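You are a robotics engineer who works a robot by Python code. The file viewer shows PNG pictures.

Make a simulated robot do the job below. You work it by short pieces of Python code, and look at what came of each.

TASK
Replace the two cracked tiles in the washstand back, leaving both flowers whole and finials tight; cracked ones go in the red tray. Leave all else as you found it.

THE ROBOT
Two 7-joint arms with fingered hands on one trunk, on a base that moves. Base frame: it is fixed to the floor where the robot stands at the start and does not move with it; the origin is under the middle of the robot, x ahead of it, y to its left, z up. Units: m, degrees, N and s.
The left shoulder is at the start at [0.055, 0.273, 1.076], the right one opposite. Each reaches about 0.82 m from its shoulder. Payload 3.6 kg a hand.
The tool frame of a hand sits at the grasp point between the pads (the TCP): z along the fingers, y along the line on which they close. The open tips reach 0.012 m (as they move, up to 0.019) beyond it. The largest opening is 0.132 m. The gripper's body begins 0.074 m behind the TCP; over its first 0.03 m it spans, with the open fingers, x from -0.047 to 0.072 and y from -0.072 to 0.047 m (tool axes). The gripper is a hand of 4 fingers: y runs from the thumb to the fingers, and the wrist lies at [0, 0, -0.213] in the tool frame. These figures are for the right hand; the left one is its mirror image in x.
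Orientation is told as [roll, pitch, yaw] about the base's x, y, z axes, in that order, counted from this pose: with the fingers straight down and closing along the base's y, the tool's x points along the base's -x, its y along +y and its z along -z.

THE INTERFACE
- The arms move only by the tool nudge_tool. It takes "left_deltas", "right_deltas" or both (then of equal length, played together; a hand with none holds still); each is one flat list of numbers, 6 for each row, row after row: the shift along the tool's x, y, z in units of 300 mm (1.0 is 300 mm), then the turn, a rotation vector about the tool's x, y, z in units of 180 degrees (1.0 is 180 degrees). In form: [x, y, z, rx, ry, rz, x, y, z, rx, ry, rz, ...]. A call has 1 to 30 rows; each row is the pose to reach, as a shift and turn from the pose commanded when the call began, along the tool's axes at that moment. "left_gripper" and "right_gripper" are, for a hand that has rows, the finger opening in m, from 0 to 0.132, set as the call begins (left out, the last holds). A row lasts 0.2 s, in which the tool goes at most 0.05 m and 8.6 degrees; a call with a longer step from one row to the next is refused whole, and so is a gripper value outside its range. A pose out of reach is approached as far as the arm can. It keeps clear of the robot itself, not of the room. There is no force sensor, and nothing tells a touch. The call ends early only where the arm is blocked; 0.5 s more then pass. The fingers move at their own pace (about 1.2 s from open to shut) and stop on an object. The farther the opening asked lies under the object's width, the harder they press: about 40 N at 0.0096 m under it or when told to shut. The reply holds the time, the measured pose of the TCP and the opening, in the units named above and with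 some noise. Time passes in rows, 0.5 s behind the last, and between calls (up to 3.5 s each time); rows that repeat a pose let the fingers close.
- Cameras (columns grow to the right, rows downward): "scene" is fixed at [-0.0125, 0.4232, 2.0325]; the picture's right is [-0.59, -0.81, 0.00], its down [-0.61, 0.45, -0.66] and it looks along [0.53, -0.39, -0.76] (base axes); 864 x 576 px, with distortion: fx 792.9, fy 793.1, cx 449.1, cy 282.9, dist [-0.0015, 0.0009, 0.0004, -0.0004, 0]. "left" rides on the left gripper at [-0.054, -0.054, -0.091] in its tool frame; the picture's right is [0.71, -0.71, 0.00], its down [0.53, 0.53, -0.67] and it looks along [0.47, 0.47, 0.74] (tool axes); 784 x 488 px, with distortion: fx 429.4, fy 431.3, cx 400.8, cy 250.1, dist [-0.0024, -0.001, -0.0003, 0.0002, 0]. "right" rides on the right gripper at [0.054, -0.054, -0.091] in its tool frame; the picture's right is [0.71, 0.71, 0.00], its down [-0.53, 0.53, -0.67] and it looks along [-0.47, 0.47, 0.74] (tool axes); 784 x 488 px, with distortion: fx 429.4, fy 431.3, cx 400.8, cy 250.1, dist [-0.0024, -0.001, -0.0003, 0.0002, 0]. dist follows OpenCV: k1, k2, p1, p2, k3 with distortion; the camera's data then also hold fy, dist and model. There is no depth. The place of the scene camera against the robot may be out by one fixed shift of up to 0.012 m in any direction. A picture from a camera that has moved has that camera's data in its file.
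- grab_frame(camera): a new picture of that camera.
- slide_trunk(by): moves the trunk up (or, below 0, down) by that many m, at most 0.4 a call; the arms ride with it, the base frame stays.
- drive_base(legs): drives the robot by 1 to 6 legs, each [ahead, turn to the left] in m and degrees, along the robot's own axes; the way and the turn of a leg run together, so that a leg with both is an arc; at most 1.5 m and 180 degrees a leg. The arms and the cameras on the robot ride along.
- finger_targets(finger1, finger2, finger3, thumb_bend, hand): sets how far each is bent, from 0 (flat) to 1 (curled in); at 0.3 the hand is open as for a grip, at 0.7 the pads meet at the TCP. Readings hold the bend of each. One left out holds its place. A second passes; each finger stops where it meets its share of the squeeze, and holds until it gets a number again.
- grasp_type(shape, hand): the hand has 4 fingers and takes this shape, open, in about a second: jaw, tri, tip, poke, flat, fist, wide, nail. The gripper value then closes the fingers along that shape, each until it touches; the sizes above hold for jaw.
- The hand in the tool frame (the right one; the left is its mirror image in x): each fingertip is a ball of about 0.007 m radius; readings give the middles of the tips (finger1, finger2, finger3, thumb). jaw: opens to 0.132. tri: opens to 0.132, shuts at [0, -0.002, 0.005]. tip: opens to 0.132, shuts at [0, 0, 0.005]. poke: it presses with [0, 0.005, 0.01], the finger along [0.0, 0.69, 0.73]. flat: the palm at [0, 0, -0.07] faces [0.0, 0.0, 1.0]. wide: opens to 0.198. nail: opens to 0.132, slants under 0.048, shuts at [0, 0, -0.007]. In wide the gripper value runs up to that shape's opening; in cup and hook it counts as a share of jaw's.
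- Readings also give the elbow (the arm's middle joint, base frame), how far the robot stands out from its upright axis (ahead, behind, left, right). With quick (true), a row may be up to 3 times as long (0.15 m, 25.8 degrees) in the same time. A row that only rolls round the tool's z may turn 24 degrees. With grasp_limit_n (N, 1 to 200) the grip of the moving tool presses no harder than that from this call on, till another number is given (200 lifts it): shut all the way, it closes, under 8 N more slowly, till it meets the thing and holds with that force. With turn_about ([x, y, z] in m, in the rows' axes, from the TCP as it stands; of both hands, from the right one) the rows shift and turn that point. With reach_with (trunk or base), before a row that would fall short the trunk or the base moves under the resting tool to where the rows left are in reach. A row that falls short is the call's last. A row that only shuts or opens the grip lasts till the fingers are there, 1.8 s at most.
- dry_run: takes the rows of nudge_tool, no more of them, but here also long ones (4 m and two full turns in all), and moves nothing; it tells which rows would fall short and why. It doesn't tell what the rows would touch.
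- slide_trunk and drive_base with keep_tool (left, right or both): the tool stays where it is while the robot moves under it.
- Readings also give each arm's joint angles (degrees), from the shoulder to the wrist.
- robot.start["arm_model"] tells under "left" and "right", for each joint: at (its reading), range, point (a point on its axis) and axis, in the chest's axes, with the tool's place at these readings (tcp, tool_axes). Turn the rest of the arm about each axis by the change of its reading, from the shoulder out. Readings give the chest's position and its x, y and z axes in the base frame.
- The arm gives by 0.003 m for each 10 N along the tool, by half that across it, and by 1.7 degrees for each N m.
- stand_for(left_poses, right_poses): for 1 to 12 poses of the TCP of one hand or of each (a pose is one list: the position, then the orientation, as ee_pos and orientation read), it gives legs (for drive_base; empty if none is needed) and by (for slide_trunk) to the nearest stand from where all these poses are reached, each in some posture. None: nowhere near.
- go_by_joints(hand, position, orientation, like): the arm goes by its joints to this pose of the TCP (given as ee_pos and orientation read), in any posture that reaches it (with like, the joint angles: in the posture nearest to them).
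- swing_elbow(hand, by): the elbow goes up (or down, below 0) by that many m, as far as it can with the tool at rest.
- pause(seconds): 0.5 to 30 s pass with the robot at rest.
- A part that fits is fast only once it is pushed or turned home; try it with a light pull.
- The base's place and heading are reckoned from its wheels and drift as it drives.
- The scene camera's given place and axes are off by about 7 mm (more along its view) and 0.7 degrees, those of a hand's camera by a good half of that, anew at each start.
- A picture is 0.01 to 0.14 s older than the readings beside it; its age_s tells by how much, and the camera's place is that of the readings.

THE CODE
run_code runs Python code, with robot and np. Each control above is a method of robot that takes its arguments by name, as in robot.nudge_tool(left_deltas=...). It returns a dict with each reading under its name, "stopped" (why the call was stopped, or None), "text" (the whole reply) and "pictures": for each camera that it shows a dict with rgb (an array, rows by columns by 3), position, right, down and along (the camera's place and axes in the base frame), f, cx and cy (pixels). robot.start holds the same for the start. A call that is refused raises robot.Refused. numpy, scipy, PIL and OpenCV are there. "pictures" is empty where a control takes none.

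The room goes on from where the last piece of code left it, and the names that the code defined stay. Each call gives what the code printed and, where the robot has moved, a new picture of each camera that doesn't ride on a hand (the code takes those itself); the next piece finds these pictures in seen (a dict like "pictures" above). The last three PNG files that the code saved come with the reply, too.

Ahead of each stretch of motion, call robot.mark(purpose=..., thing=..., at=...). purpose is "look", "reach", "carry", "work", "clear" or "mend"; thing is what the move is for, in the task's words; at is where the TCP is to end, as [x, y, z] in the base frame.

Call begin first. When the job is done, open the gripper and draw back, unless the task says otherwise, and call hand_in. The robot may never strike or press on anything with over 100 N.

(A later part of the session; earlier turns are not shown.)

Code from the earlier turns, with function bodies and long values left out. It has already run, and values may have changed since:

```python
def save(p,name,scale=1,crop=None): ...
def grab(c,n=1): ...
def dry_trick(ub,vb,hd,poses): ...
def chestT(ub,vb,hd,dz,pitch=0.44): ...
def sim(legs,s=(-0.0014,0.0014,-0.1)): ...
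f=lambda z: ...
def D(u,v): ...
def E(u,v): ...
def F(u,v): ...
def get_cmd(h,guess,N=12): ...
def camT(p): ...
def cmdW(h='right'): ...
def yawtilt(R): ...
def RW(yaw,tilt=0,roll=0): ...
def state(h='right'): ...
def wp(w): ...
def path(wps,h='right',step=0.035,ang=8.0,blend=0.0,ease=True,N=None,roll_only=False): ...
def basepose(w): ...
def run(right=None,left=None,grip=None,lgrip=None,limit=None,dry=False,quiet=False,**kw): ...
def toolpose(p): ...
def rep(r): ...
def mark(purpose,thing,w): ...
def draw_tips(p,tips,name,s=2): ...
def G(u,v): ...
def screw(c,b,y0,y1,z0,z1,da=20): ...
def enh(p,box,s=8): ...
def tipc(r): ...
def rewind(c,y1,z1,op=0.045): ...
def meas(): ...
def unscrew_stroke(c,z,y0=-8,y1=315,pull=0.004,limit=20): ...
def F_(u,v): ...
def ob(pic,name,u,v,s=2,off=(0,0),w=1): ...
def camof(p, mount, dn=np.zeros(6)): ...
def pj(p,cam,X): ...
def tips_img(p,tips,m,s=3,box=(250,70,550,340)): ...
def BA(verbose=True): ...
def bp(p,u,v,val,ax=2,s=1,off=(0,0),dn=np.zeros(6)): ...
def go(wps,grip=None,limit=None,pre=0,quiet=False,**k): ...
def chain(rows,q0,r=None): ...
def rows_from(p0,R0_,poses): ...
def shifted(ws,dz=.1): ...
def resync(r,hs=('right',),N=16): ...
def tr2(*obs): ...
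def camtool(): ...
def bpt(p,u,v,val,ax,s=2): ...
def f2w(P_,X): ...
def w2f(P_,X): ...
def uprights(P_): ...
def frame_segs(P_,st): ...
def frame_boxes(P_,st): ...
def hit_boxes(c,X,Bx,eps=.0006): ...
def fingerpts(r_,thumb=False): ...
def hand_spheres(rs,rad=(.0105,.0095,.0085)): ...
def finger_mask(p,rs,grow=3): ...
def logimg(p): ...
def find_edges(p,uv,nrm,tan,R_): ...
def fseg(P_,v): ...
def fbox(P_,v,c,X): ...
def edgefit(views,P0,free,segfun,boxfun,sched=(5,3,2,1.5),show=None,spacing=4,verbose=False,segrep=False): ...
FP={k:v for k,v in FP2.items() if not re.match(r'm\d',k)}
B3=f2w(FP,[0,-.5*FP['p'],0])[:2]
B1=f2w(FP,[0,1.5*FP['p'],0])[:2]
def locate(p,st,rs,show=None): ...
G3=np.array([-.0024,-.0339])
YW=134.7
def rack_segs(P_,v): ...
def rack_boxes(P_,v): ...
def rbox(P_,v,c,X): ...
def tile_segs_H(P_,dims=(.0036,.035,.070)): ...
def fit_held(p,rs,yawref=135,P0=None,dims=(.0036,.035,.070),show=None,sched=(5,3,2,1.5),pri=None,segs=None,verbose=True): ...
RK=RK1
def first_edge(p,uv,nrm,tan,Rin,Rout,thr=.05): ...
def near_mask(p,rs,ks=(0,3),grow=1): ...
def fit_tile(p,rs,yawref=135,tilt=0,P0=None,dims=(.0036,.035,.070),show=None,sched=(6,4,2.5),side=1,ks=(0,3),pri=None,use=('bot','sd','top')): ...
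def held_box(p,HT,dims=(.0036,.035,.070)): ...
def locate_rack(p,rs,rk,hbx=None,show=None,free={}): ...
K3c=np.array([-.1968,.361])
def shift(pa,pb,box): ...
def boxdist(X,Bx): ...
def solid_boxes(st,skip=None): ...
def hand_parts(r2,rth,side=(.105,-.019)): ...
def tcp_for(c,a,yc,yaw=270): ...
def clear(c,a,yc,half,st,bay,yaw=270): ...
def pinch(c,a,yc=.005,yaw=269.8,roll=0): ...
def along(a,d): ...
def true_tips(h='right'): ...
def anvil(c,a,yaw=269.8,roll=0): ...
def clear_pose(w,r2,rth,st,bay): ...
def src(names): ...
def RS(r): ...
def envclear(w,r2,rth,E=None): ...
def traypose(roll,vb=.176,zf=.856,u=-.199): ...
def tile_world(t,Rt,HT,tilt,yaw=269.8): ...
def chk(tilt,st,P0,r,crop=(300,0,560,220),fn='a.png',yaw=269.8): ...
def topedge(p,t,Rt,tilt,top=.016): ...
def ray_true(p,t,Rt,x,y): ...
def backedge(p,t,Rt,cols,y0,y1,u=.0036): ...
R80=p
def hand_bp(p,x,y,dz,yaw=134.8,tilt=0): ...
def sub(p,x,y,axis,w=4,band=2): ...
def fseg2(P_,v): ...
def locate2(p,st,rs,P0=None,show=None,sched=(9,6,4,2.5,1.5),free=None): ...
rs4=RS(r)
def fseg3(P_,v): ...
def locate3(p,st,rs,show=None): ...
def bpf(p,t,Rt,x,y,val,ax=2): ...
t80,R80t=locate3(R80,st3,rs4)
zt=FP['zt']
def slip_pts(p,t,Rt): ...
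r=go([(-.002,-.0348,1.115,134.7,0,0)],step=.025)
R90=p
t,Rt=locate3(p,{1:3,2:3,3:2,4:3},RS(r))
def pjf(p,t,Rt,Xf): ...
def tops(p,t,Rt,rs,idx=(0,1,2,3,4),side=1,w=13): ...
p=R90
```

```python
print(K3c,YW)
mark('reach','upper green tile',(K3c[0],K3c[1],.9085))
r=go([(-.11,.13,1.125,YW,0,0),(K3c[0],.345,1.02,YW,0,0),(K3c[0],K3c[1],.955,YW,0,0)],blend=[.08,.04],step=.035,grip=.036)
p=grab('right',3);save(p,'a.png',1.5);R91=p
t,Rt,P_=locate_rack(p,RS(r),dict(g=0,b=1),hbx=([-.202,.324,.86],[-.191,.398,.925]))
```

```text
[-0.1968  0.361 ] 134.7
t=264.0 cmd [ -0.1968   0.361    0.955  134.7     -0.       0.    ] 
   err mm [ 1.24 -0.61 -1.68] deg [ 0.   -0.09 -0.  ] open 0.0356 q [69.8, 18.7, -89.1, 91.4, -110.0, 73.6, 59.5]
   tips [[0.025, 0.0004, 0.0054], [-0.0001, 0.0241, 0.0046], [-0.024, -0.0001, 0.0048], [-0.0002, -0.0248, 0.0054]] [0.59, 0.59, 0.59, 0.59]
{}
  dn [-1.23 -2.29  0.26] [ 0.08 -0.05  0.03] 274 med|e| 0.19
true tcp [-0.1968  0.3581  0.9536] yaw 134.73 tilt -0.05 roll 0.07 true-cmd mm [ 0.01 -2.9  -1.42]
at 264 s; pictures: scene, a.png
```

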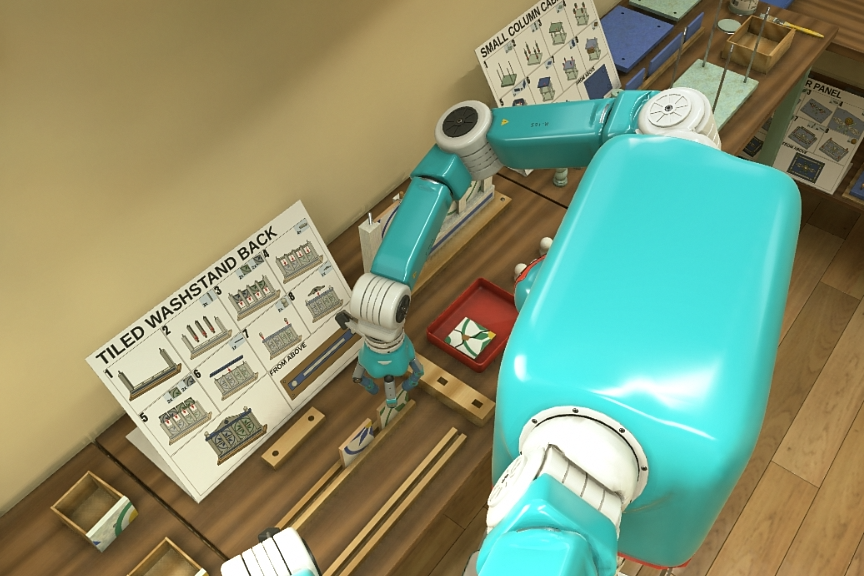

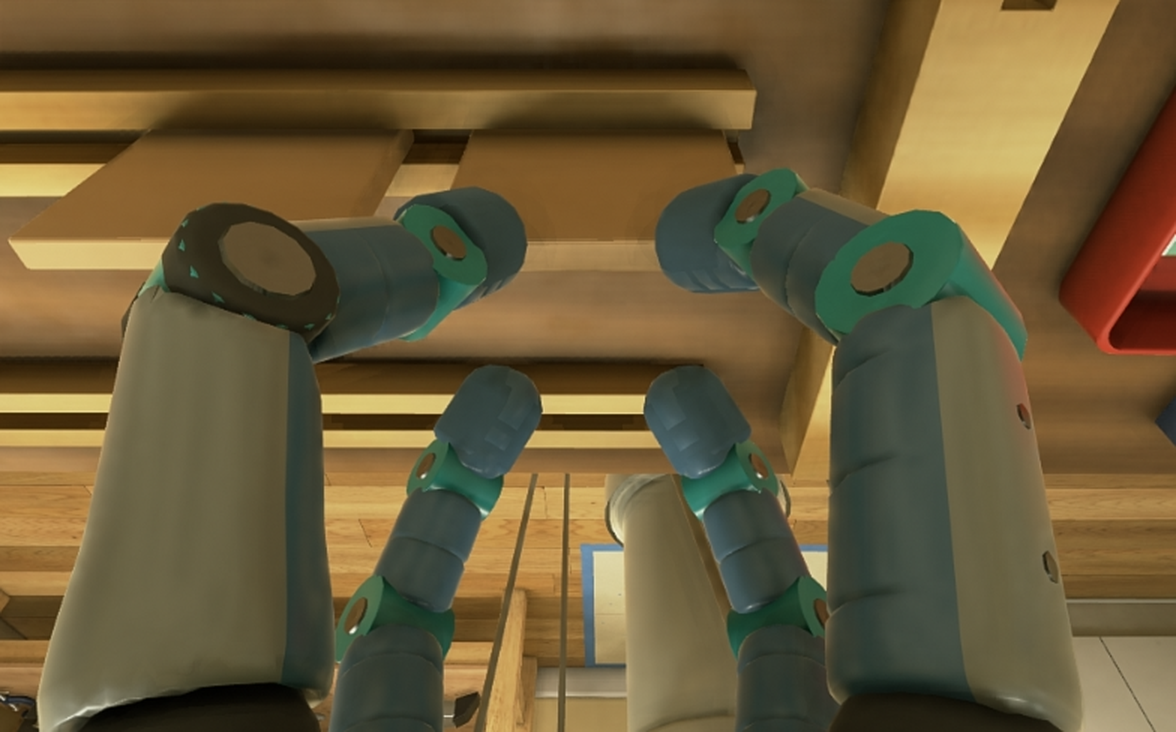

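```python
p=R91
for x,y in ((312,92),(484,92)):
    q_=sub(p,x,y,1,w=4,band=0);c_,d_=ray_true(p,t,Rt,*q_);c_=f2w(FP,c_);X=c_+d_*(-.1928-c_[0])/d_[0];print(q_,X.round(4))
r=go([(K3c[0],.3598,.925,YW,0,0),(K3c[0],.3598,.909,YW,0,0)],step=.018,quiet=True)
r=run([state()],grip=0,limit=15)
mark('carry','upper green tile',(G3[0],G3[1],1.043))
s=state()
r=go([s+[0,0,.05,0,0,0],(-.16,.25,1.11,YW,0,0),(-.05,.03,1.155,YW,0,0),(B3[0]+.0002,B3[1]+.0006,1.148,YW,0,0),(B3[0]+.0002,B3[1]+.0006,1.128,YW,0,0)],blend=[.02,.08,.05,.01],step=.033)
p=grab('right',4);save(p,'a.png',2.2,(0,0,784,300));R92=p
st3={1:3,2:3,3:2,4:3};t,Rt=locate3(p,st3,RS(r));_=tops(p,t,Rt,RS(r))
HU,b_=fit_tile(p,RS(r),yawref=YW,tilt=0,P0=dict(tu=0,tv=0,top=.019,ru=0,rv=0,rz=0),show=('b.png',3,(230,80,560,300)))
print(tile_world(t,Rt,HU,0,YW).round(4))
```

```text
(np.float32(312.1326), 92) [-0.1928  0.3922  0.8706]
(np.float32(483.65402), 92) [-0.1928  0.3231  0.8705]
t=266.8 cmd [ -0.1968   0.3598   0.909  134.7     -0.       0.    ] 
   err mm [ 1.27 -0.32 -1.55] deg [ 0.02 -0.11 -0.03] open 0.0115 q [65.9, 15.8, -91.9, 85.1, -113.2, 69.6, 57.3]
   tips [[0.0107, -0.0001, 0.0037], [-0.0003, 0.0112, 0.0049], [-0.0108, 0.0007, 0.0046], [0.0004, -0.0109, 0.0036]] [0.68, 0.68, 0.68, 0.66]
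t=271.1 cmd [ -0.0025  -0.0347   1.128  134.7     -0.       0.    ] 
   err mm [ 1.21 -1.21 -1.79] deg [-0.06  0.14 -0.2 ] open 0.0114 q [69.4, 82.9, -76.5, 96.3, -83.8, 77.3, -2.4]
   tips [[0.0107, -0.0001, 0.0037], [-0.0003, 0.0112, 0.0049], [-0.0108, 0.0007, 0.0046], [0.0004, -0.0109, 0.0036]] [0.68, 0.68, 0.68, 0.66]
tcp frame [ 0.001  -0.0434  1.1262] yaw 134.73 tilt 0.01 roll -0.18 true-cmd [ 0.8 -2.4 -1.8]
tops (du mm, n, dv of edges): {0: (-0.1, 7, {'b': 0.1}), 1: (0.0, 7, {'a': -0.5, 'b': 1.3}), 2: (0.3, 7, {'a': 0.1, 'b': -0.2}), 3: (0.3, 7, {'a': -0.8, 'b': -0.9})}
held: tu,tv,top mm [-0.09  1.   20.8 ] rot deg [-1.35 -0.18  0.29] bottom [  0.07  -0.16 -54.19] {'top1': (30, 0.99, 1.21), 'bot1': (40, -0.11, 0.13), 'sd11': (11, 0.43, 0.43), 'sd1-1': (13, 0.22, 0.22), 'top-1': (30, -1.35, 1.35)}
[[ 0.0011 -0.0768  1.143 ]
 [ 0.0006 -0.0069  1.1411]
 [ 0.0014 -0.0787  1.073 ]
 [ 0.0008 -0.0087  1.0711]]
at 271 s; pictures: scene, a.png, b.png
```

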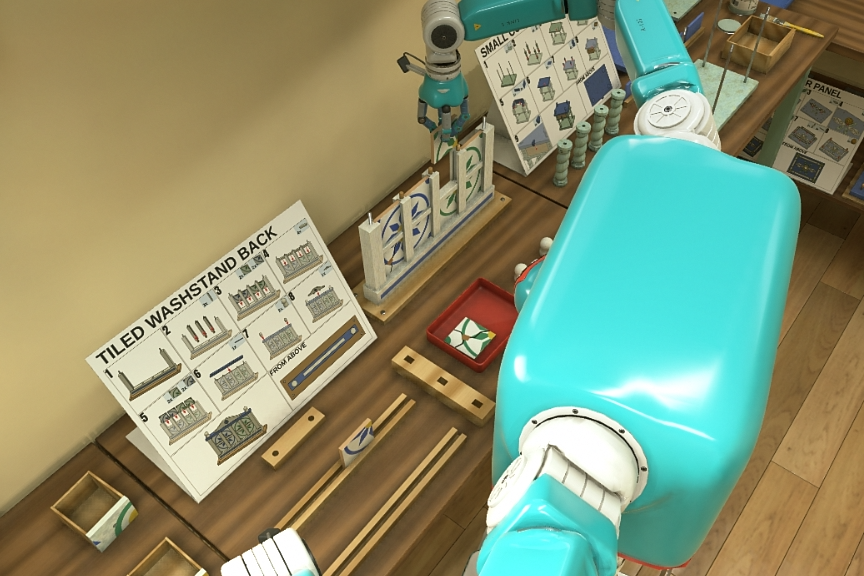

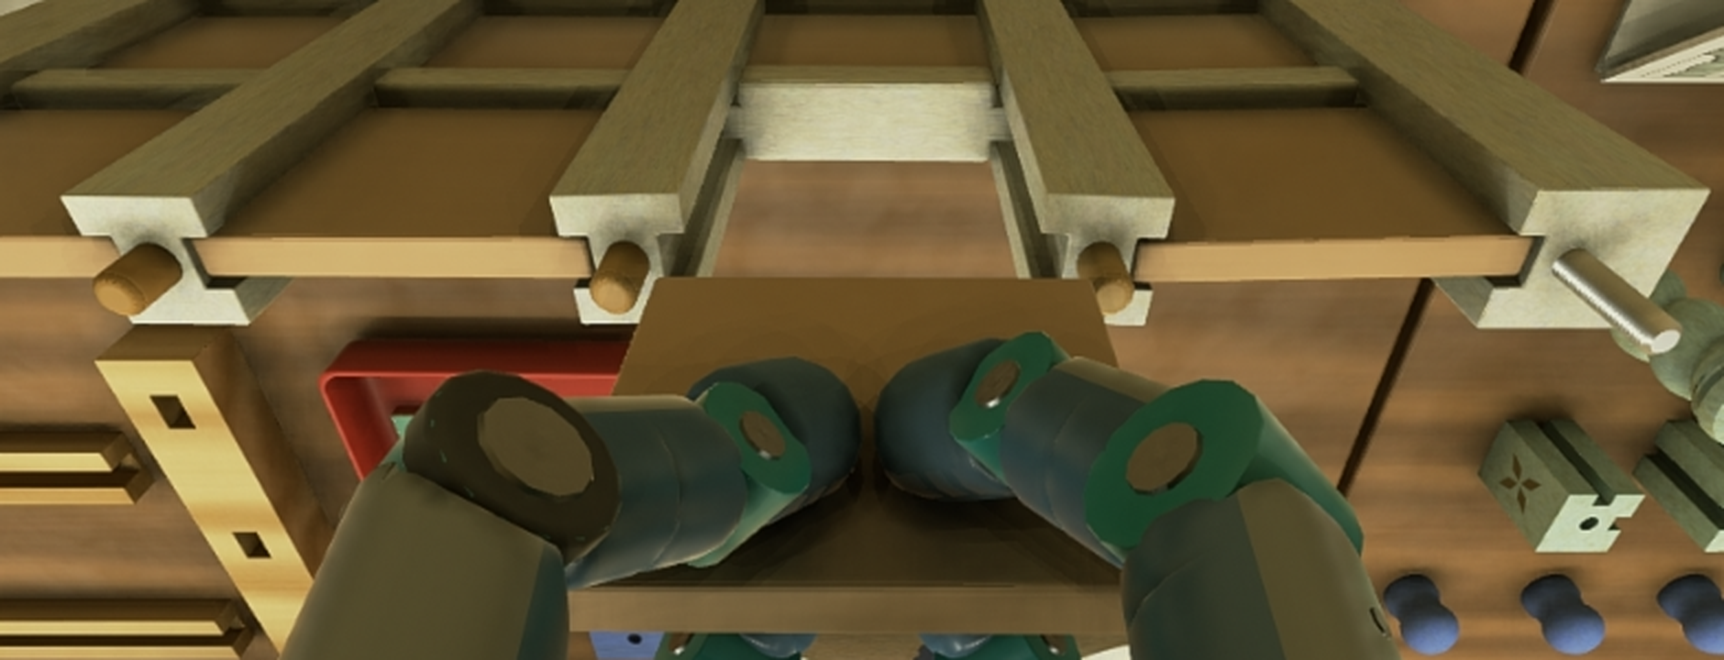

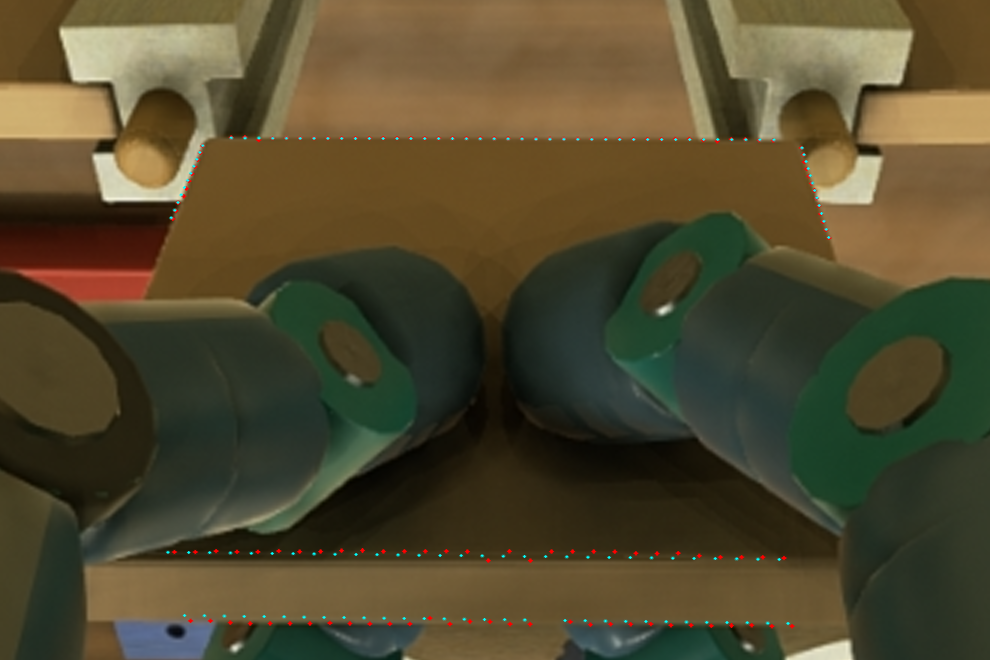

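```python
w=wp((-.0032,-.0339,1.1155,YW,0,0))
r=run(path([w],step=.007)+[w])
def chk4(r,st,dzb,fn='a.png',crop=(230,70,560,200)):
    p=grab('right',4);save(p,fn,4,crop)
    t,Rt=locate3(p,st,RS(r));o=tops(p,t,Rt,RS(r))
    H_,b_=fit_tile(p,RS(r),yawref=YW,tilt=0,P0=dict(tu=0,tv=0,top=dzb+.075,ru=0,rv=0,rz=0),use=('bot','sd'),pri=[.001,.003,.0003,.003,.02,.03])
    X=tile_world(t,Rt,H_,0,YW);print(X[2:].round(4),'centre',X[2:].mean(0).round(4));return p,t,Rt
R93,t,Rt=chk4(r,st3,-.0548)
```

```text
t=271.9 cmd [ -0.0032  -0.0339   1.1155 134.7     -0.       0.    ] 
   err mm [-1.05 -0.87 -1.5 ] deg [ 0.08  0.07 -0.25] open 0.0114 q [68.2, 82.3, -76.9, 96.7, -84.8, 75.9, -1.6]
   tips [[0.0107, -0.0001, 0.0037], [-0.0003, 0.0112, 0.0049], [-0.0108, 0.0007, 0.0046], [0.0004, -0.0109, 0.0036]] [0.68, 0.68, 0.68, 0.66]
tcp frame [-0.001  -0.0415  1.1136] yaw 134.70 tilt 0.04 roll -0.21 true-cmd [-0.5 -1.4 -1.9]
tops (du mm, n, dv of edges): {0: (-0.0, 4, {'b': 0.1}), 1: (-0.1, 7, {'a': -0.5, 'b': 1.5}), 2: (0.2, 7, {'a': -1.4, 'b': -0.2}), 3: (0.2, 7, {'a': -0.8})}
held: tu,tv,top mm [-0.71 -0.09 20.22] rot deg [-0.02 -0.63 -0.42] bottom [ -0.17  -0.11 -54.78] {'bot1': (40, -0.03, 0.07), 'sd11': (11, 0.01, 0.08), 'sd1-1': (13, 0.04, 0.11)}
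[[-0.0013 -0.0769  1.0589]
 [-0.0009 -0.0069  1.0586]] centre [-0.0011 -0.0419  1.0588]
at 272 s; pictures: scene, a.png
```

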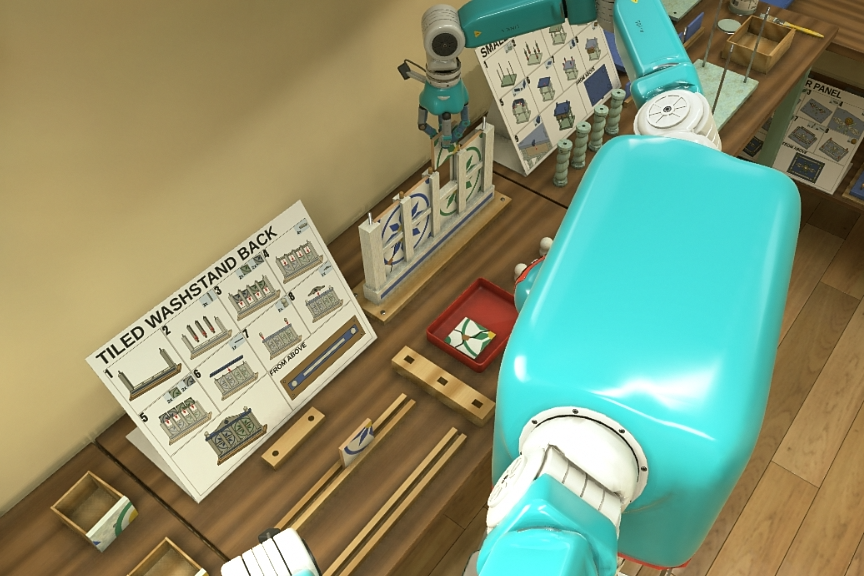

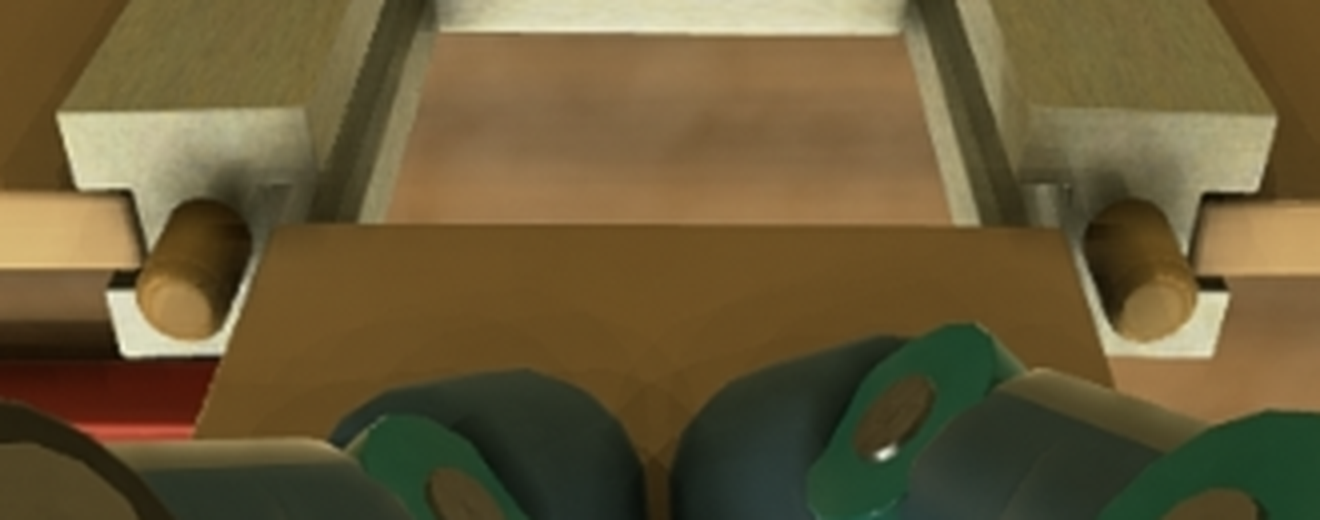

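```python
mark('work','upper green tile',(G3[0],G3[1],1.042))
r=run([wp((-.0024,-.0340,z_,YW+.2,0,0)) for z_ in (1.1153,1.1145,1.113,1.111,1.108)])
R94,t,Rt=chk4(r,st3,-.0548)
```

```text
t=273.4 cmd [ -0.0024  -0.034    1.108  134.9     -0.       0.    ] 
   err mm [ 0.97  0.7  -1.35] deg [-0.21  0.03 -0.25] open 0.0114 q [67.6, 81.6, -77.1, 96.0, -85.3, 75.2, -1.7]
   tips [[0.0107, -0.0001, 0.0037], [-0.0003, 0.0112, 0.0049], [-0.0108, 0.0007, 0.0046], [0.0004, -0.0109, 0.0036]] [0.68, 0.68, 0.68, 0.66]
tcp frame [ 0.0008 -0.0408  1.1065] yaw 134.71 tilt 0.05 roll -0.24 true-cmd [ 0.4 -0.6 -1.5]
tops (du mm, n, dv of edges): {0: (0.2, 3, {'b': 0.2}), 1: (0.4, 7, {'a': -0.4, 'b': 1.6}), 2: (0.5, 7, {'a': 0.5, 'b': 0.1}), 3: (0.2, 6, {'a': -0.5})}
held: tu,tv,top mm [-0.24  0.   20.2 ] rot deg [-0.09 -0.01 -0.41] bottom [ -0.23  -0.08 -54.8 ] {'bot1': (40, -0.03, 0.08), 'sd11': (11, -0.06, 0.26), 'sd1-1': (13, 0.12, 0.31)}
[[ 0.0004 -0.0761  1.0519]
 [ 0.0007 -0.0061  1.0515]] centre [ 0.0006 -0.0411  1.0517]
at 273 s; pictures: scene, a.png
```

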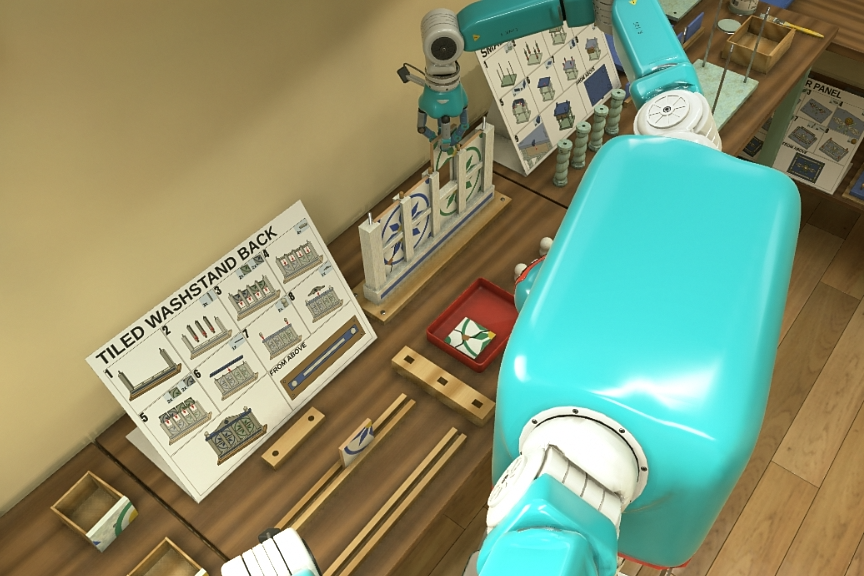

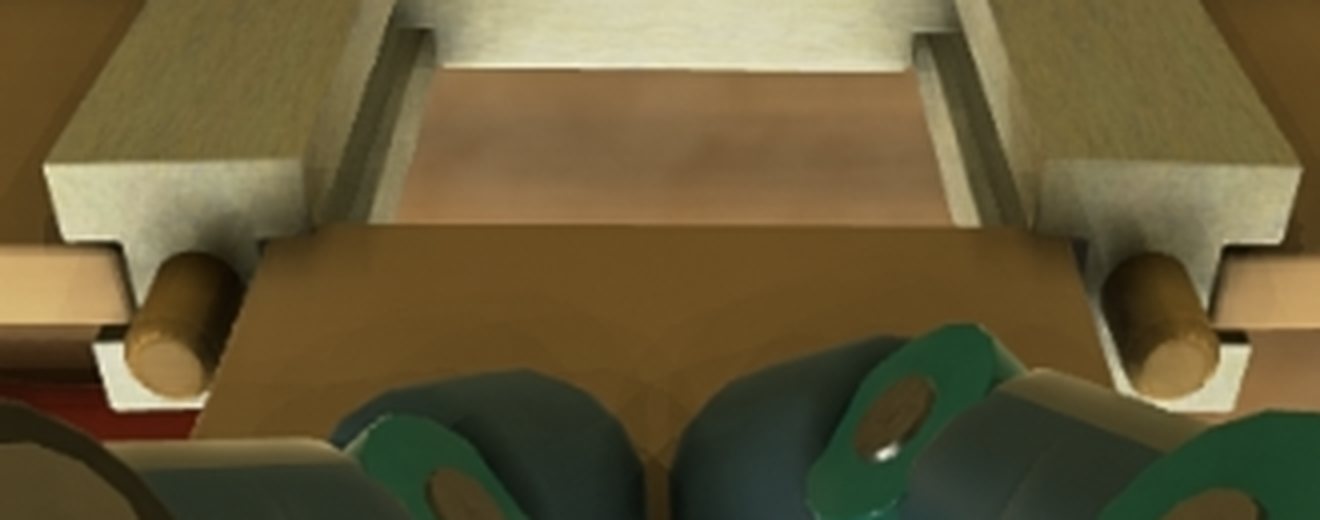

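```python
r=go([(-.0028,-.0345,1.09,YW+.1,0,0),(-.0028,-.0346,1.047,YW+.1,0,0),(-.0028,-.0346,1.0408,YW+.1,0,0)],step=.011)
p=grab('right',3);t,Rt=locate3(p,{1:3,2:3,3:3,4:3},RS(r))
mark('clear','upper green tile',(-.0028,-.0346,1.09))
r=run([state()],grip=.036,quiet=True)
mark('reach','upper blue tile',(B1[0],B1[1],1.043))
r=go([(-.0028,-.0346,1.10,YW,0,0),(B1[0]-.0002,B1[1]+.001,1.112,YW,0,0)],blend=.025,step=.03)
p=grab('right',4);save(p,'a.png',2.2,(0,0,784,300));R95=p
stF={1:3,2:3,3:3,4:3};t,Rt=locate3(p,stF,RS(r));_=tops(p,t,Rt,RS(r))
```

```text
t=275.5 cmd [ -0.0028  -0.0346   1.0408 134.8     -0.       0.    ] 
   err mm [-1.11 -0.17 -1.77] deg [-0.09  0.05 -0.25] open 0.0114 q [61.5, 77.2, -79.1, 92.8, -89.7, 68.0, -1.5]
   tips [[0.0107, -0.0001, 0.0037], [-0.0003, 0.0112, 0.0049], [-0.0108, 0.0007, 0.0046], [0.0004, -0.0109, 0.0036]] [0.68, 0.68, 0.68, 0.66]
tcp frame [-0.0002 -0.0413  1.0391] yaw 134.77 tilt 0.09 roll -0.25 true-cmd [-0.2 -0.5 -1.7]
t=278.8 cmd [ -0.0026   0.1319   1.112  134.7     -0.       0.    ] 
   err mm [-1.1  -0.66  0.42] deg [-0.09  0.13 -0.27] open 0.0376 q [75.0, 60.4, -76.7, 94.2, -89.6, 80.7, 18.8]
   tips [[0.0254, 0.0, 0.0046], [0.0002, 0.0249, 0.0049], [-0.0249, 0.0003, 0.0051], [0.0001, -0.0255, 0.005]] [0.59, 0.59, 0.59, 0.58]
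tcp frame [-0.0021  0.1244  1.1121] yaw 134.64 tilt 0.11 roll -0.26 true-cmd [-1.9 -1.2  0.1]
tops (du mm, n, dv of edges): {2: (-0.2, 6, {'b': -0.3}), 3: (-0.2, 7, {'a': -0.5, 'b': -0.6}), 4: (-0.1, 7, {'a': 0.1, 'b': 0.1})}
at 279 s; pictures: scene, a.png
```

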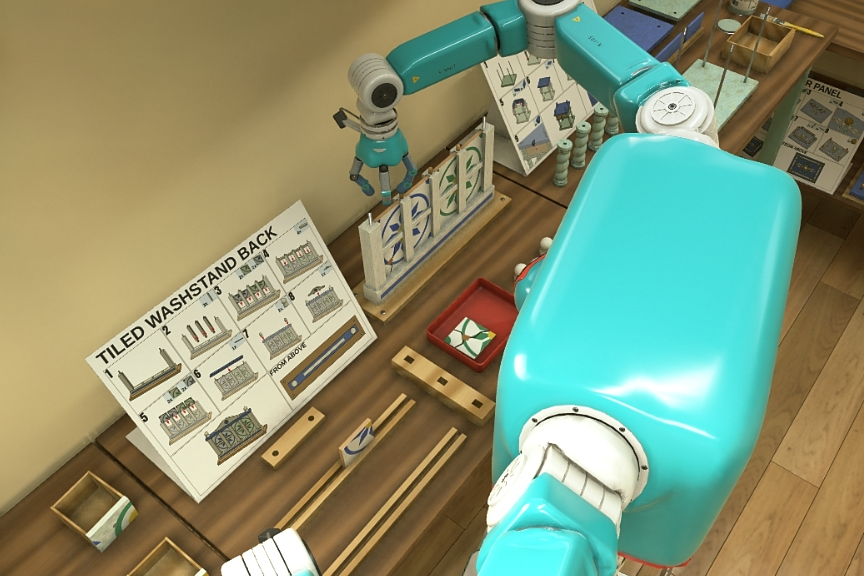

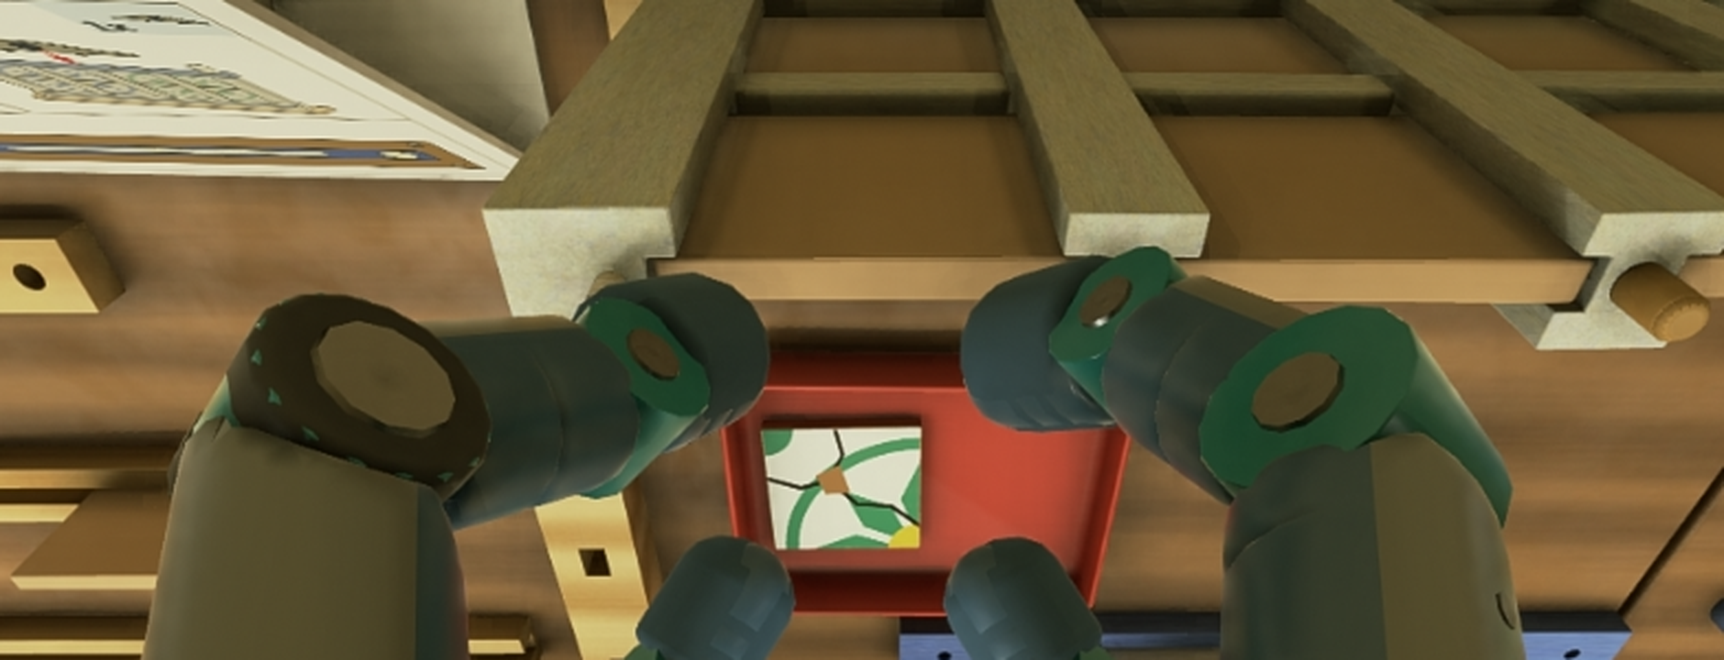

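```python
G1=np.array([-.0016,.1319])
K1c=np.array([-.3062,.3605])
pr=path([(*G1,1.135,YW,0,0),(-.12,.2,1.13,YW,0,0),(K1c[0],.35,1.02,YW,0,0),(*K1c,.935,YW,0,0),(*K1c,.909,YW,0,0)],step=.035);run(pr,dry=True)
r=go([(*G1,1.06,YW,0,0),(*G1,1.0425,YW,0,0)],step=.018,quiet=True)
p=grab('right',3);t,Rt=locate3(p,stF,RS(r))
r=run([state()],grip=0,limit=15)
mark('work','upper blue tile',(*G1,1.13))
r=go([(*G1,1.055,YW,0,0)],step=.007)
p=grab('right',3);save(p,'a.png',1.5);R96=p;t,Rt=locate3(p,stF,RS(r))
```

```text
17 every row is in reach
tcp frame [0.0009 0.1253 1.0412] yaw 134.71 tilt 0.08 roll -0.24 true-cmd [ 0.2 -0.4 -1.3]
t=282.1 cmd [ -0.0016   0.1319   1.0425 134.7     -0.       0.    ] 
   err mm [ 0.79 -0.46 -1.87] deg [-0.02  0.05 -0.24] open 0.0137 q [69.1, 56.1, -79.3, 89.7, -94.8, 74.4, 17.7]
   tips [[0.0117, 0.0002, 0.0035], [-0.0003, 0.0099, 0.0037], [-0.0098, 0.0004, 0.0055], [-0.0001, -0.0117, 0.0038]] [0.67, 0.69, 0.68, 0.65]
t=283.0 cmd [ -0.0016   0.1319   1.055  134.7     -0.       0.    ] 
   err mm [ 0.1   0.08 -0.96] deg [-0.03  0.12 -0.18] open 0.0135 q [70.1, 56.9, -78.7, 90.6, -94.0, 75.6, 17.9]
   tips [[0.0117, 0.0002, 0.0035], [-0.0003, 0.0099, 0.0037], [-0.0098, 0.0004, 0.0055], [-0.0001, -0.0117, 0.0038]] [0.67, 0.69, 0.68, 0.65]
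tcp frame [0.0007 0.1251 1.054 ] yaw 134.71 tilt 0.10 roll -0.20 true-cmd [-0.1 -0.6 -1. ]
at 283 s; pictures: scene, a.png
```

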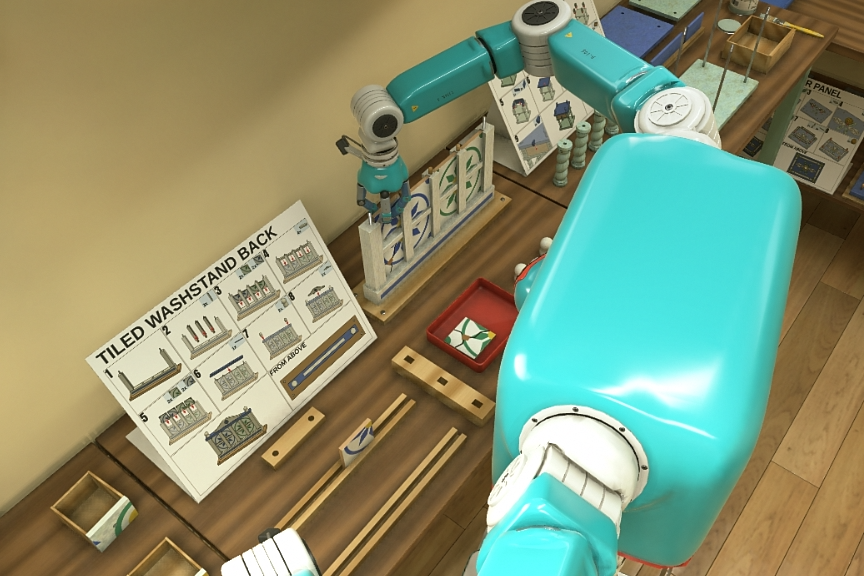

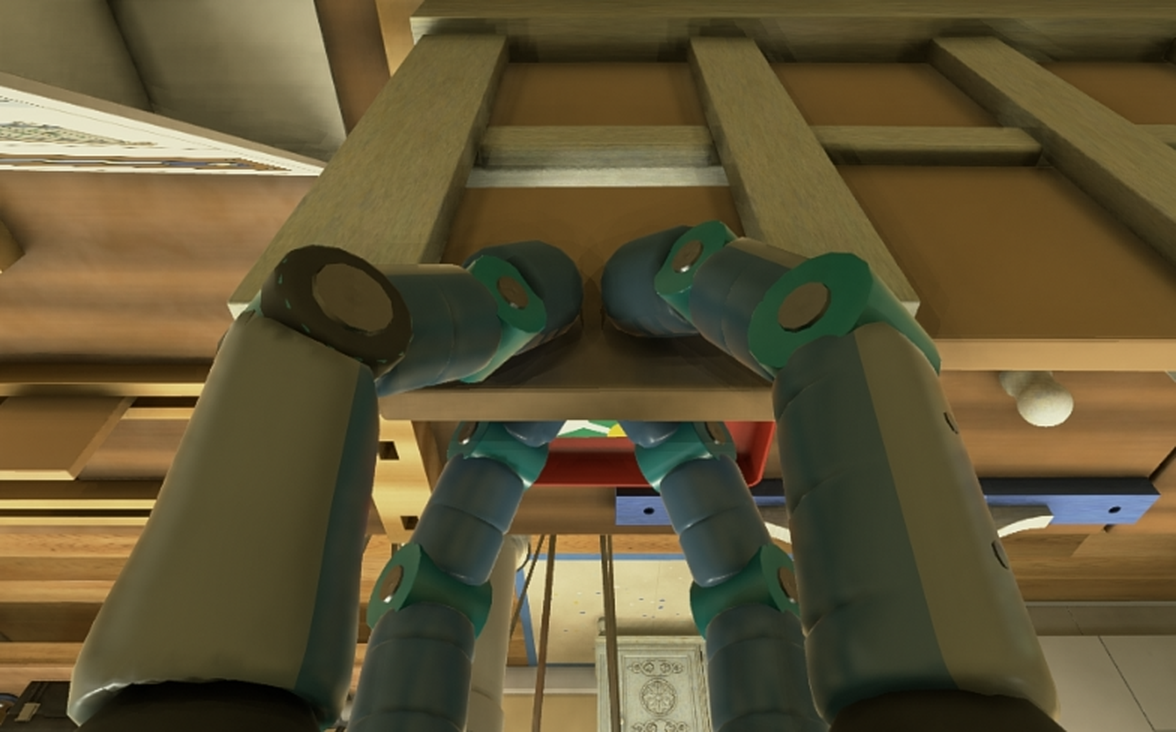

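```python
mark('carry','upper blue tile',(*K1c,.909))
r=go([(*G1,1.145,YW,0,0),(-.13,.19,1.135,YW,0,0),(K1c[0],.35,1.02,YW,0,0),(*K1c,.96,YW,0,0),(*K1c,.931,YW,0,0)],blend=[.018,.07,.05,.01],step=.028)
p=grab('right',4);save(p,'a.png',1.5);R97=p
HB,b_=fit_tile(p,RS(r),yawref=YW,tilt=0,P0=dict(tu=0,tv=0,top=.0195,ru=0,rv=0,rz=0),use=('bot','sd'),pri=[.001,.003,.0003,.003,.02,.03])
t,Rt,P_=locate_rack(p,RS(r),dict(g=0,b=1),hbx=held_box(p,HB))
print('bottom',t+b_,'slot',RK['uf']-(t[1]-.4)*RK['pf'])
```

```text
t=287.7 cmd [ -0.3062   0.3605   0.931  134.7     -0.       0.    ] 
   err mm [-0.85 -0.79 -1.12] deg [-0.01 -0.07  0.12] open 0.0132 q [67.1, 11.3, -95.6, 101.7, -118.6, 75.2, 78.9]
   tips [[0.0117, 0.0002, 0.0035], [-0.0003, 0.0099, 0.0037], [-0.0098, 0.0004, 0.0055], [-0.0001, -0.0117, 0.0038]] [0.67, 0.69, 0.68, 0.65]
held: tu,tv,top mm [-0.78 -1.28 19.11] rot deg [-0.13 -2.   -0.95] bottom [  1.    -1.41 -55.86] {'bot1': (40, -0.04, 0.08), 'sd11': (12, 0.3, 0.41), 'sd1-1': (14, 0.79, 0.79)}
{}
  dn [ 1.09 -0.91  1.16] [0.04 0.   0.09] 168 med|e| 0.42
true tcp [-0.306   0.3588  0.931 ] yaw 134.78 tilt -0.07 roll 0.16 true-cmd mm [ 0.24 -1.7   0.04]
bottom [-0.305   0.3574  0.8752] slot -0.3061150259146566
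at 288 s; pictures: scene, a.png
```

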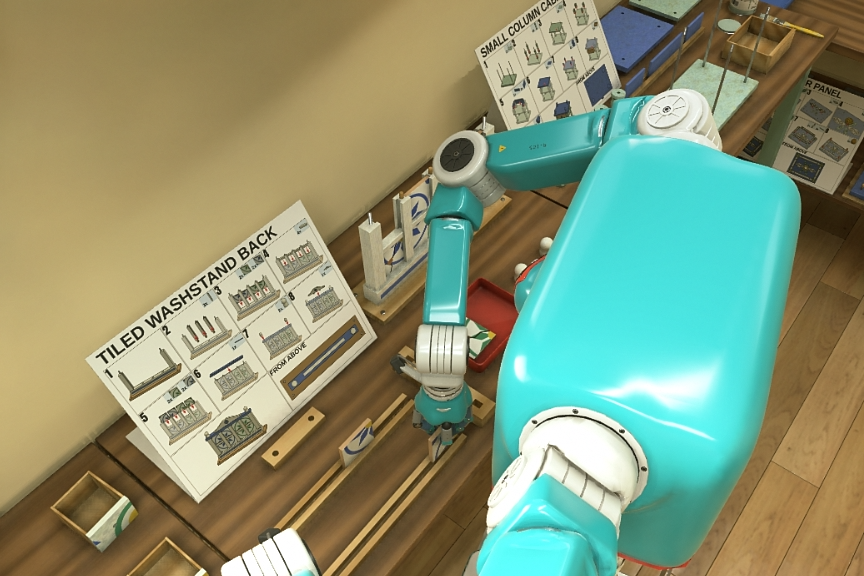

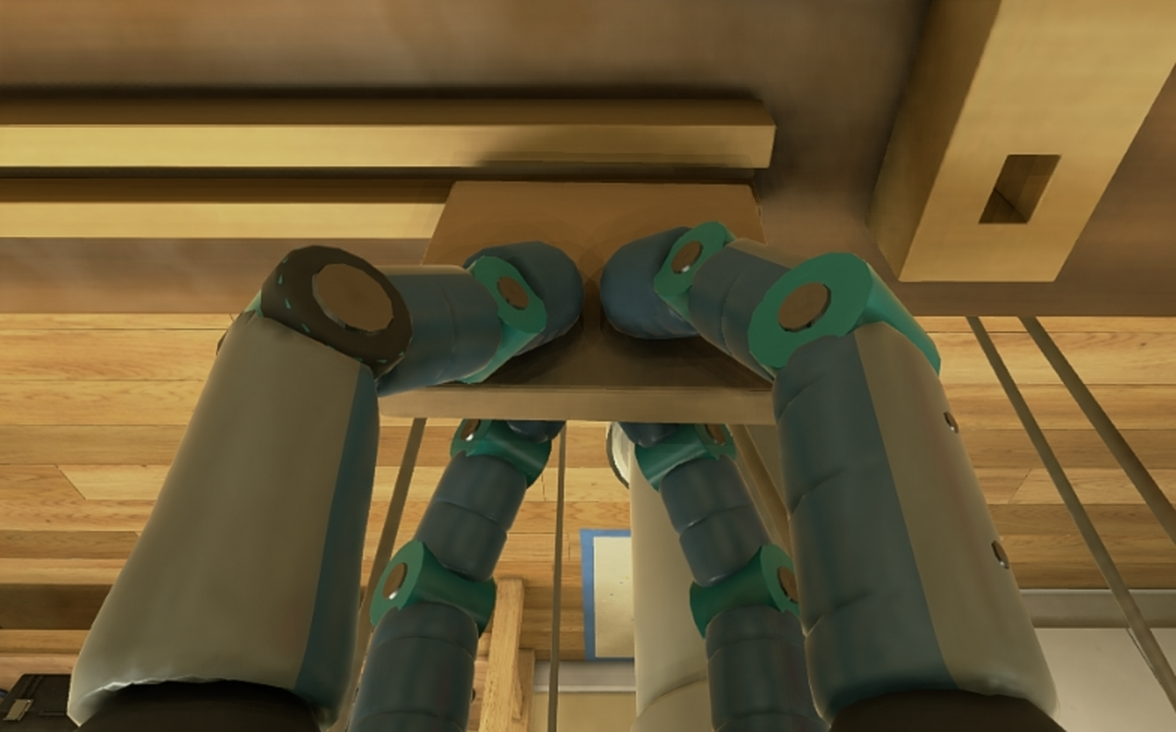

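```python
K1c=np.array([-.3073,.3605]);YK=135.5
r=run([wp((*K1c,z_,YK,0,0)) for z_ in (.928,.926,.9245,.9225,.920)])
p=grab('right',3);save(p,'a.png',1.5)
t,Rt,P_=locate_rack(p,RS(r),dict(g=0,b=1),hbx=held_box(p,HB))
```

```text
t=289.2 cmd [ -0.3073   0.3605   0.92   135.5     -0.       0.    ] 
   err mm [-0.27  1.02 -1.35] deg [-0.16 -0.19  0.25] open 0.0131 q [66.9, 10.5, -97.4, 100.1, -119.0, 73.3, 78.6]
   tips [[0.0117, 0.0002, 0.0035], [-0.0003, 0.0099, 0.0037], [-0.0098, 0.0004, 0.0055], [-0.0001, -0.0117, 0.0038]] [0.67, 0.69, 0.68, 0.65]
{}
  dn [ 0.13 -1.99  1.26] [-0.04  0.   -0.07] 157 med|e| 0.44
true tcp [-0.3074  0.3595  0.9199] yaw 135.27 tilt -0.19 roll 0.21 true-cmd mm [-0.14 -0.97 -0.09]
at 289 s; pictures: scene, a.png
```

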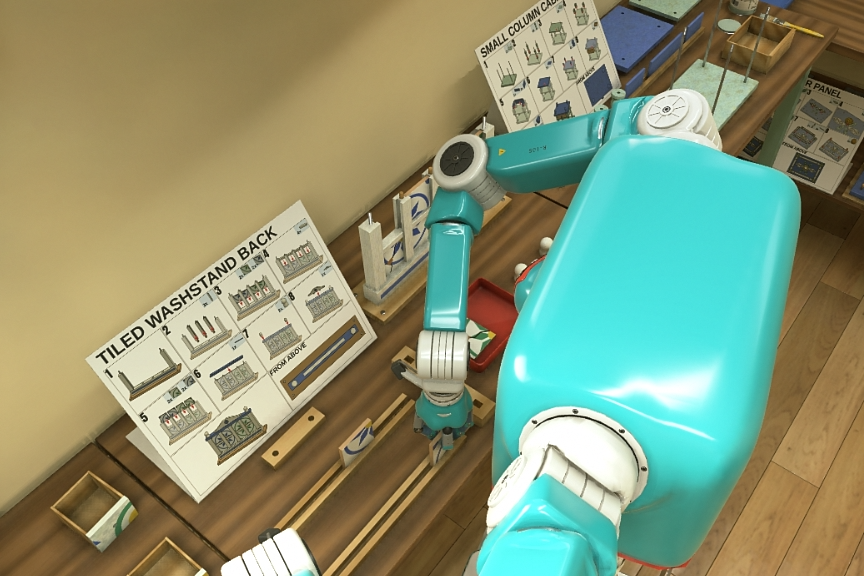

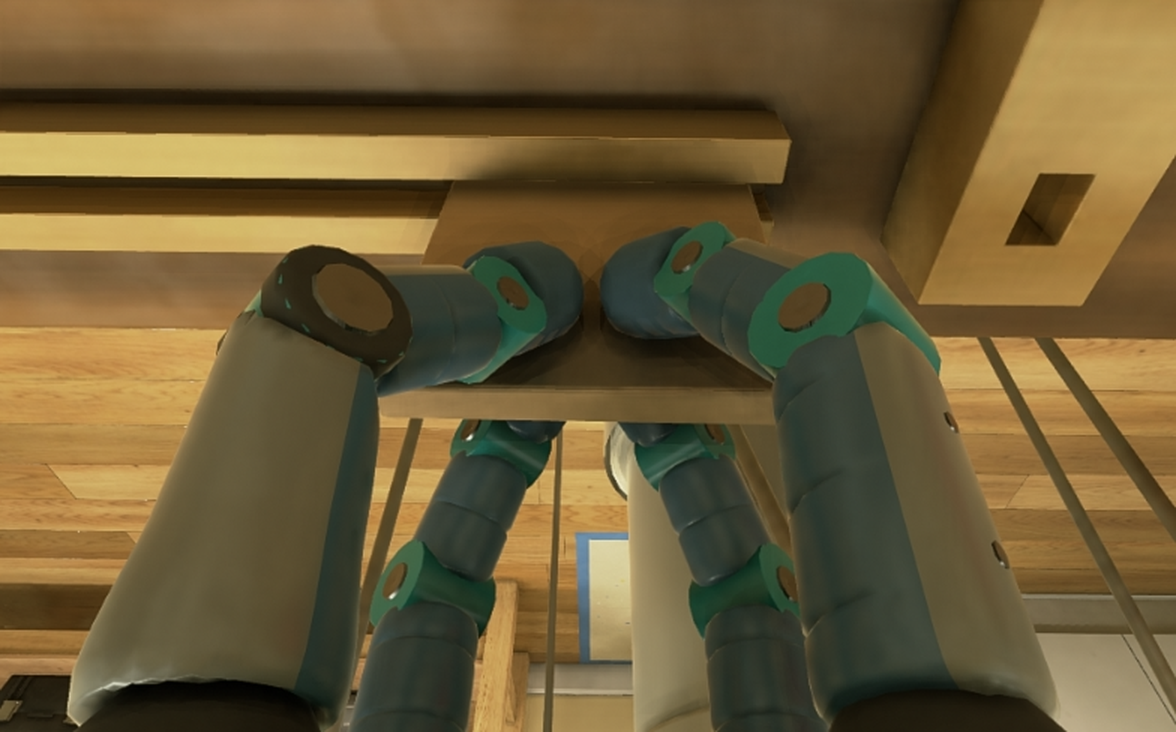

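```python
r=go([(K1c[0]+.0005,K1c[1],.9090,YK,0,0)],step=.006,quiet=True)
mark('clear','upper blue tile',(*K1c,.96))
r=run([state()],grip=.042,quiet=True)
mark('reach','slip of bay 1',(*G1,.987))
S1=np.array([-.0021,.1316])
r=go([(K1c[0]+.0005,K1c[1],.97,YK,0,0),(-.16,.2,1.10,YW,0,0),(S1[0]-.02,S1[1],1.115,YW,0,0),(*S1,1.09,YW,0,0),(*S1,1.06,YW,0,0)],blend=[.035,.07,.02,.01],step=.033)
p=grab('right',4);save(p,'a.png',1.5);R98=p
st1={1:2,2:3,3:3,4:3};t,Rt=locate3(p,st1,RS(r))
```

```text
t=295.6 cmd [ -0.0021   0.1316   1.06   134.7     -0.       0.    ] 
   err mm [-0.02 -1.72 -1.65] deg [ 0.13  0.19 -0.26] open 0.0417 q [74.4, 58.4, -84.0, 91.5, -90.6, 72.9, 17.9]
   tips [[0.0273, -0.0004, 0.0047], [-0.0002, 0.0283, 0.0055], [-0.0282, 0.001, 0.0053], [0.0, -0.0275, 0.0051]] [0.57, 0.57, 0.57, 0.58]
tcp frame [0.     0.1228 1.058 ] yaw 134.79 tilt 0.21 roll -0.19 true-cmd [-0.2 -2.5 -2. ]
at 296 s; pictures: scene, a.png
```

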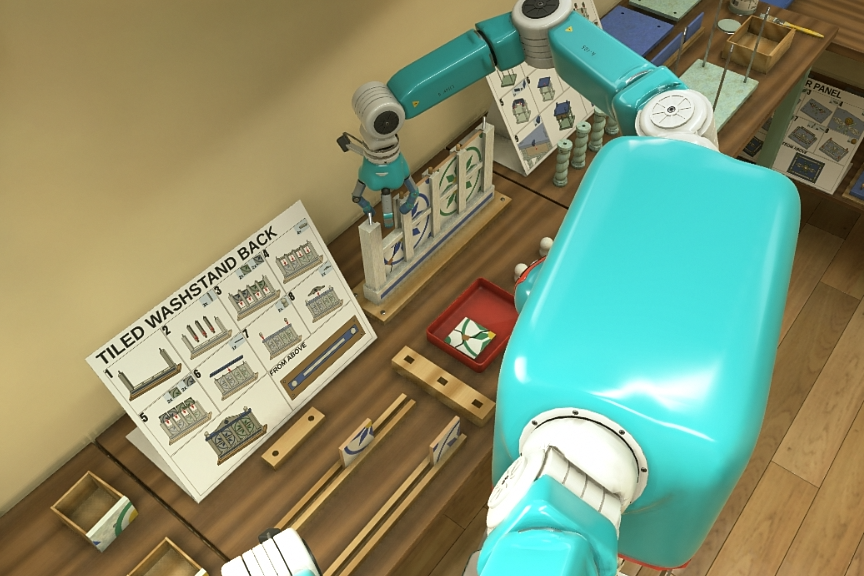

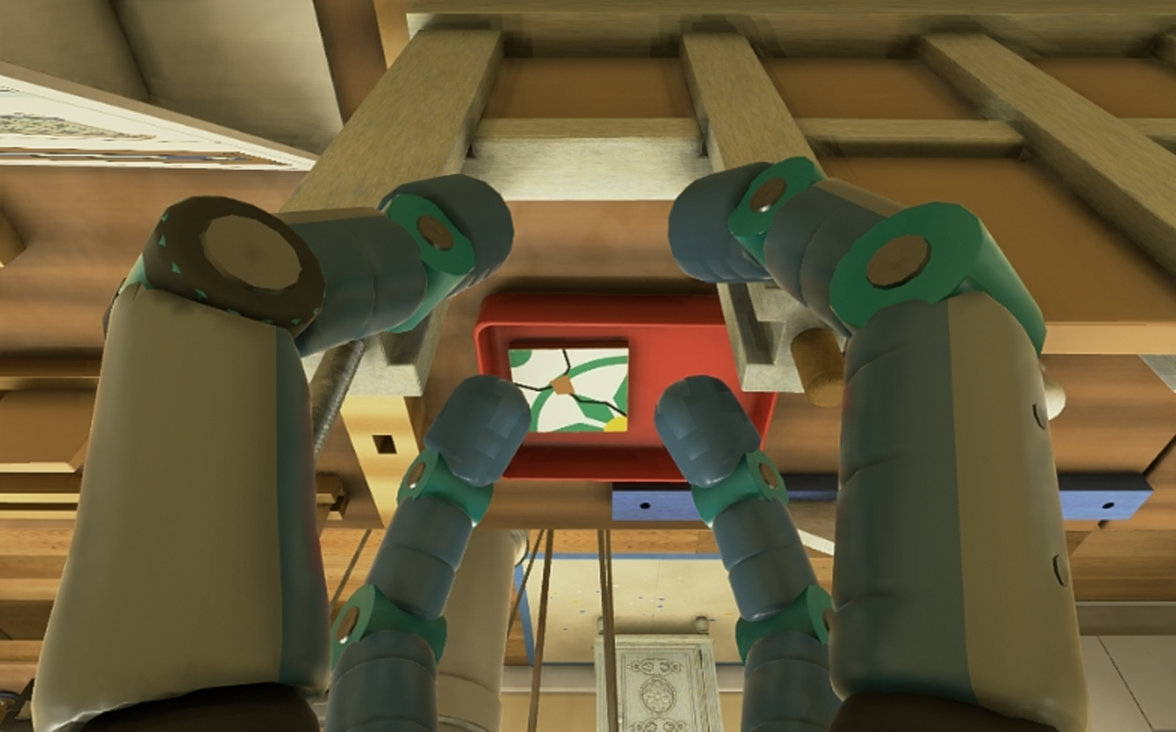

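```python
for z_,st_ in ((1.012,.016),(1.004,.008),(.9955,.008),(.9868,.008)):
    r=run(path([(*S1,z_,YW,0,0)],step=st_),quiet=True)
    p=grab('right',3);t,Rt=locate3(p,st1,RS(r))
    if t[2]-z_>.0003: break
save(p,'a.png',1.5);R99=p
```

```text
tcp frame [-0.0001  0.1233  1.0105] yaw 134.78 tilt 0.18 roll -0.04 true-cmd [-0.4 -2.1 -1.5]
tcp frame [0.0005 0.1235 1.0029] yaw 134.73 tilt 0.12 roll -0.07 true-cmd [ 0.2 -1.8 -1.1]
tcp frame [0.0011 0.1235 0.9923] yaw 134.95 tilt 0.23 roll -0.03 true-cmd [ 0.8 -1.9 -3.2]
tcp frame [-0.0001  0.1244  0.9857] yaw 134.81 tilt 0.26 roll -0.08 true-cmd [-0.4 -1.  -1.1]
at 299 s; pictures: scene, a.png
```

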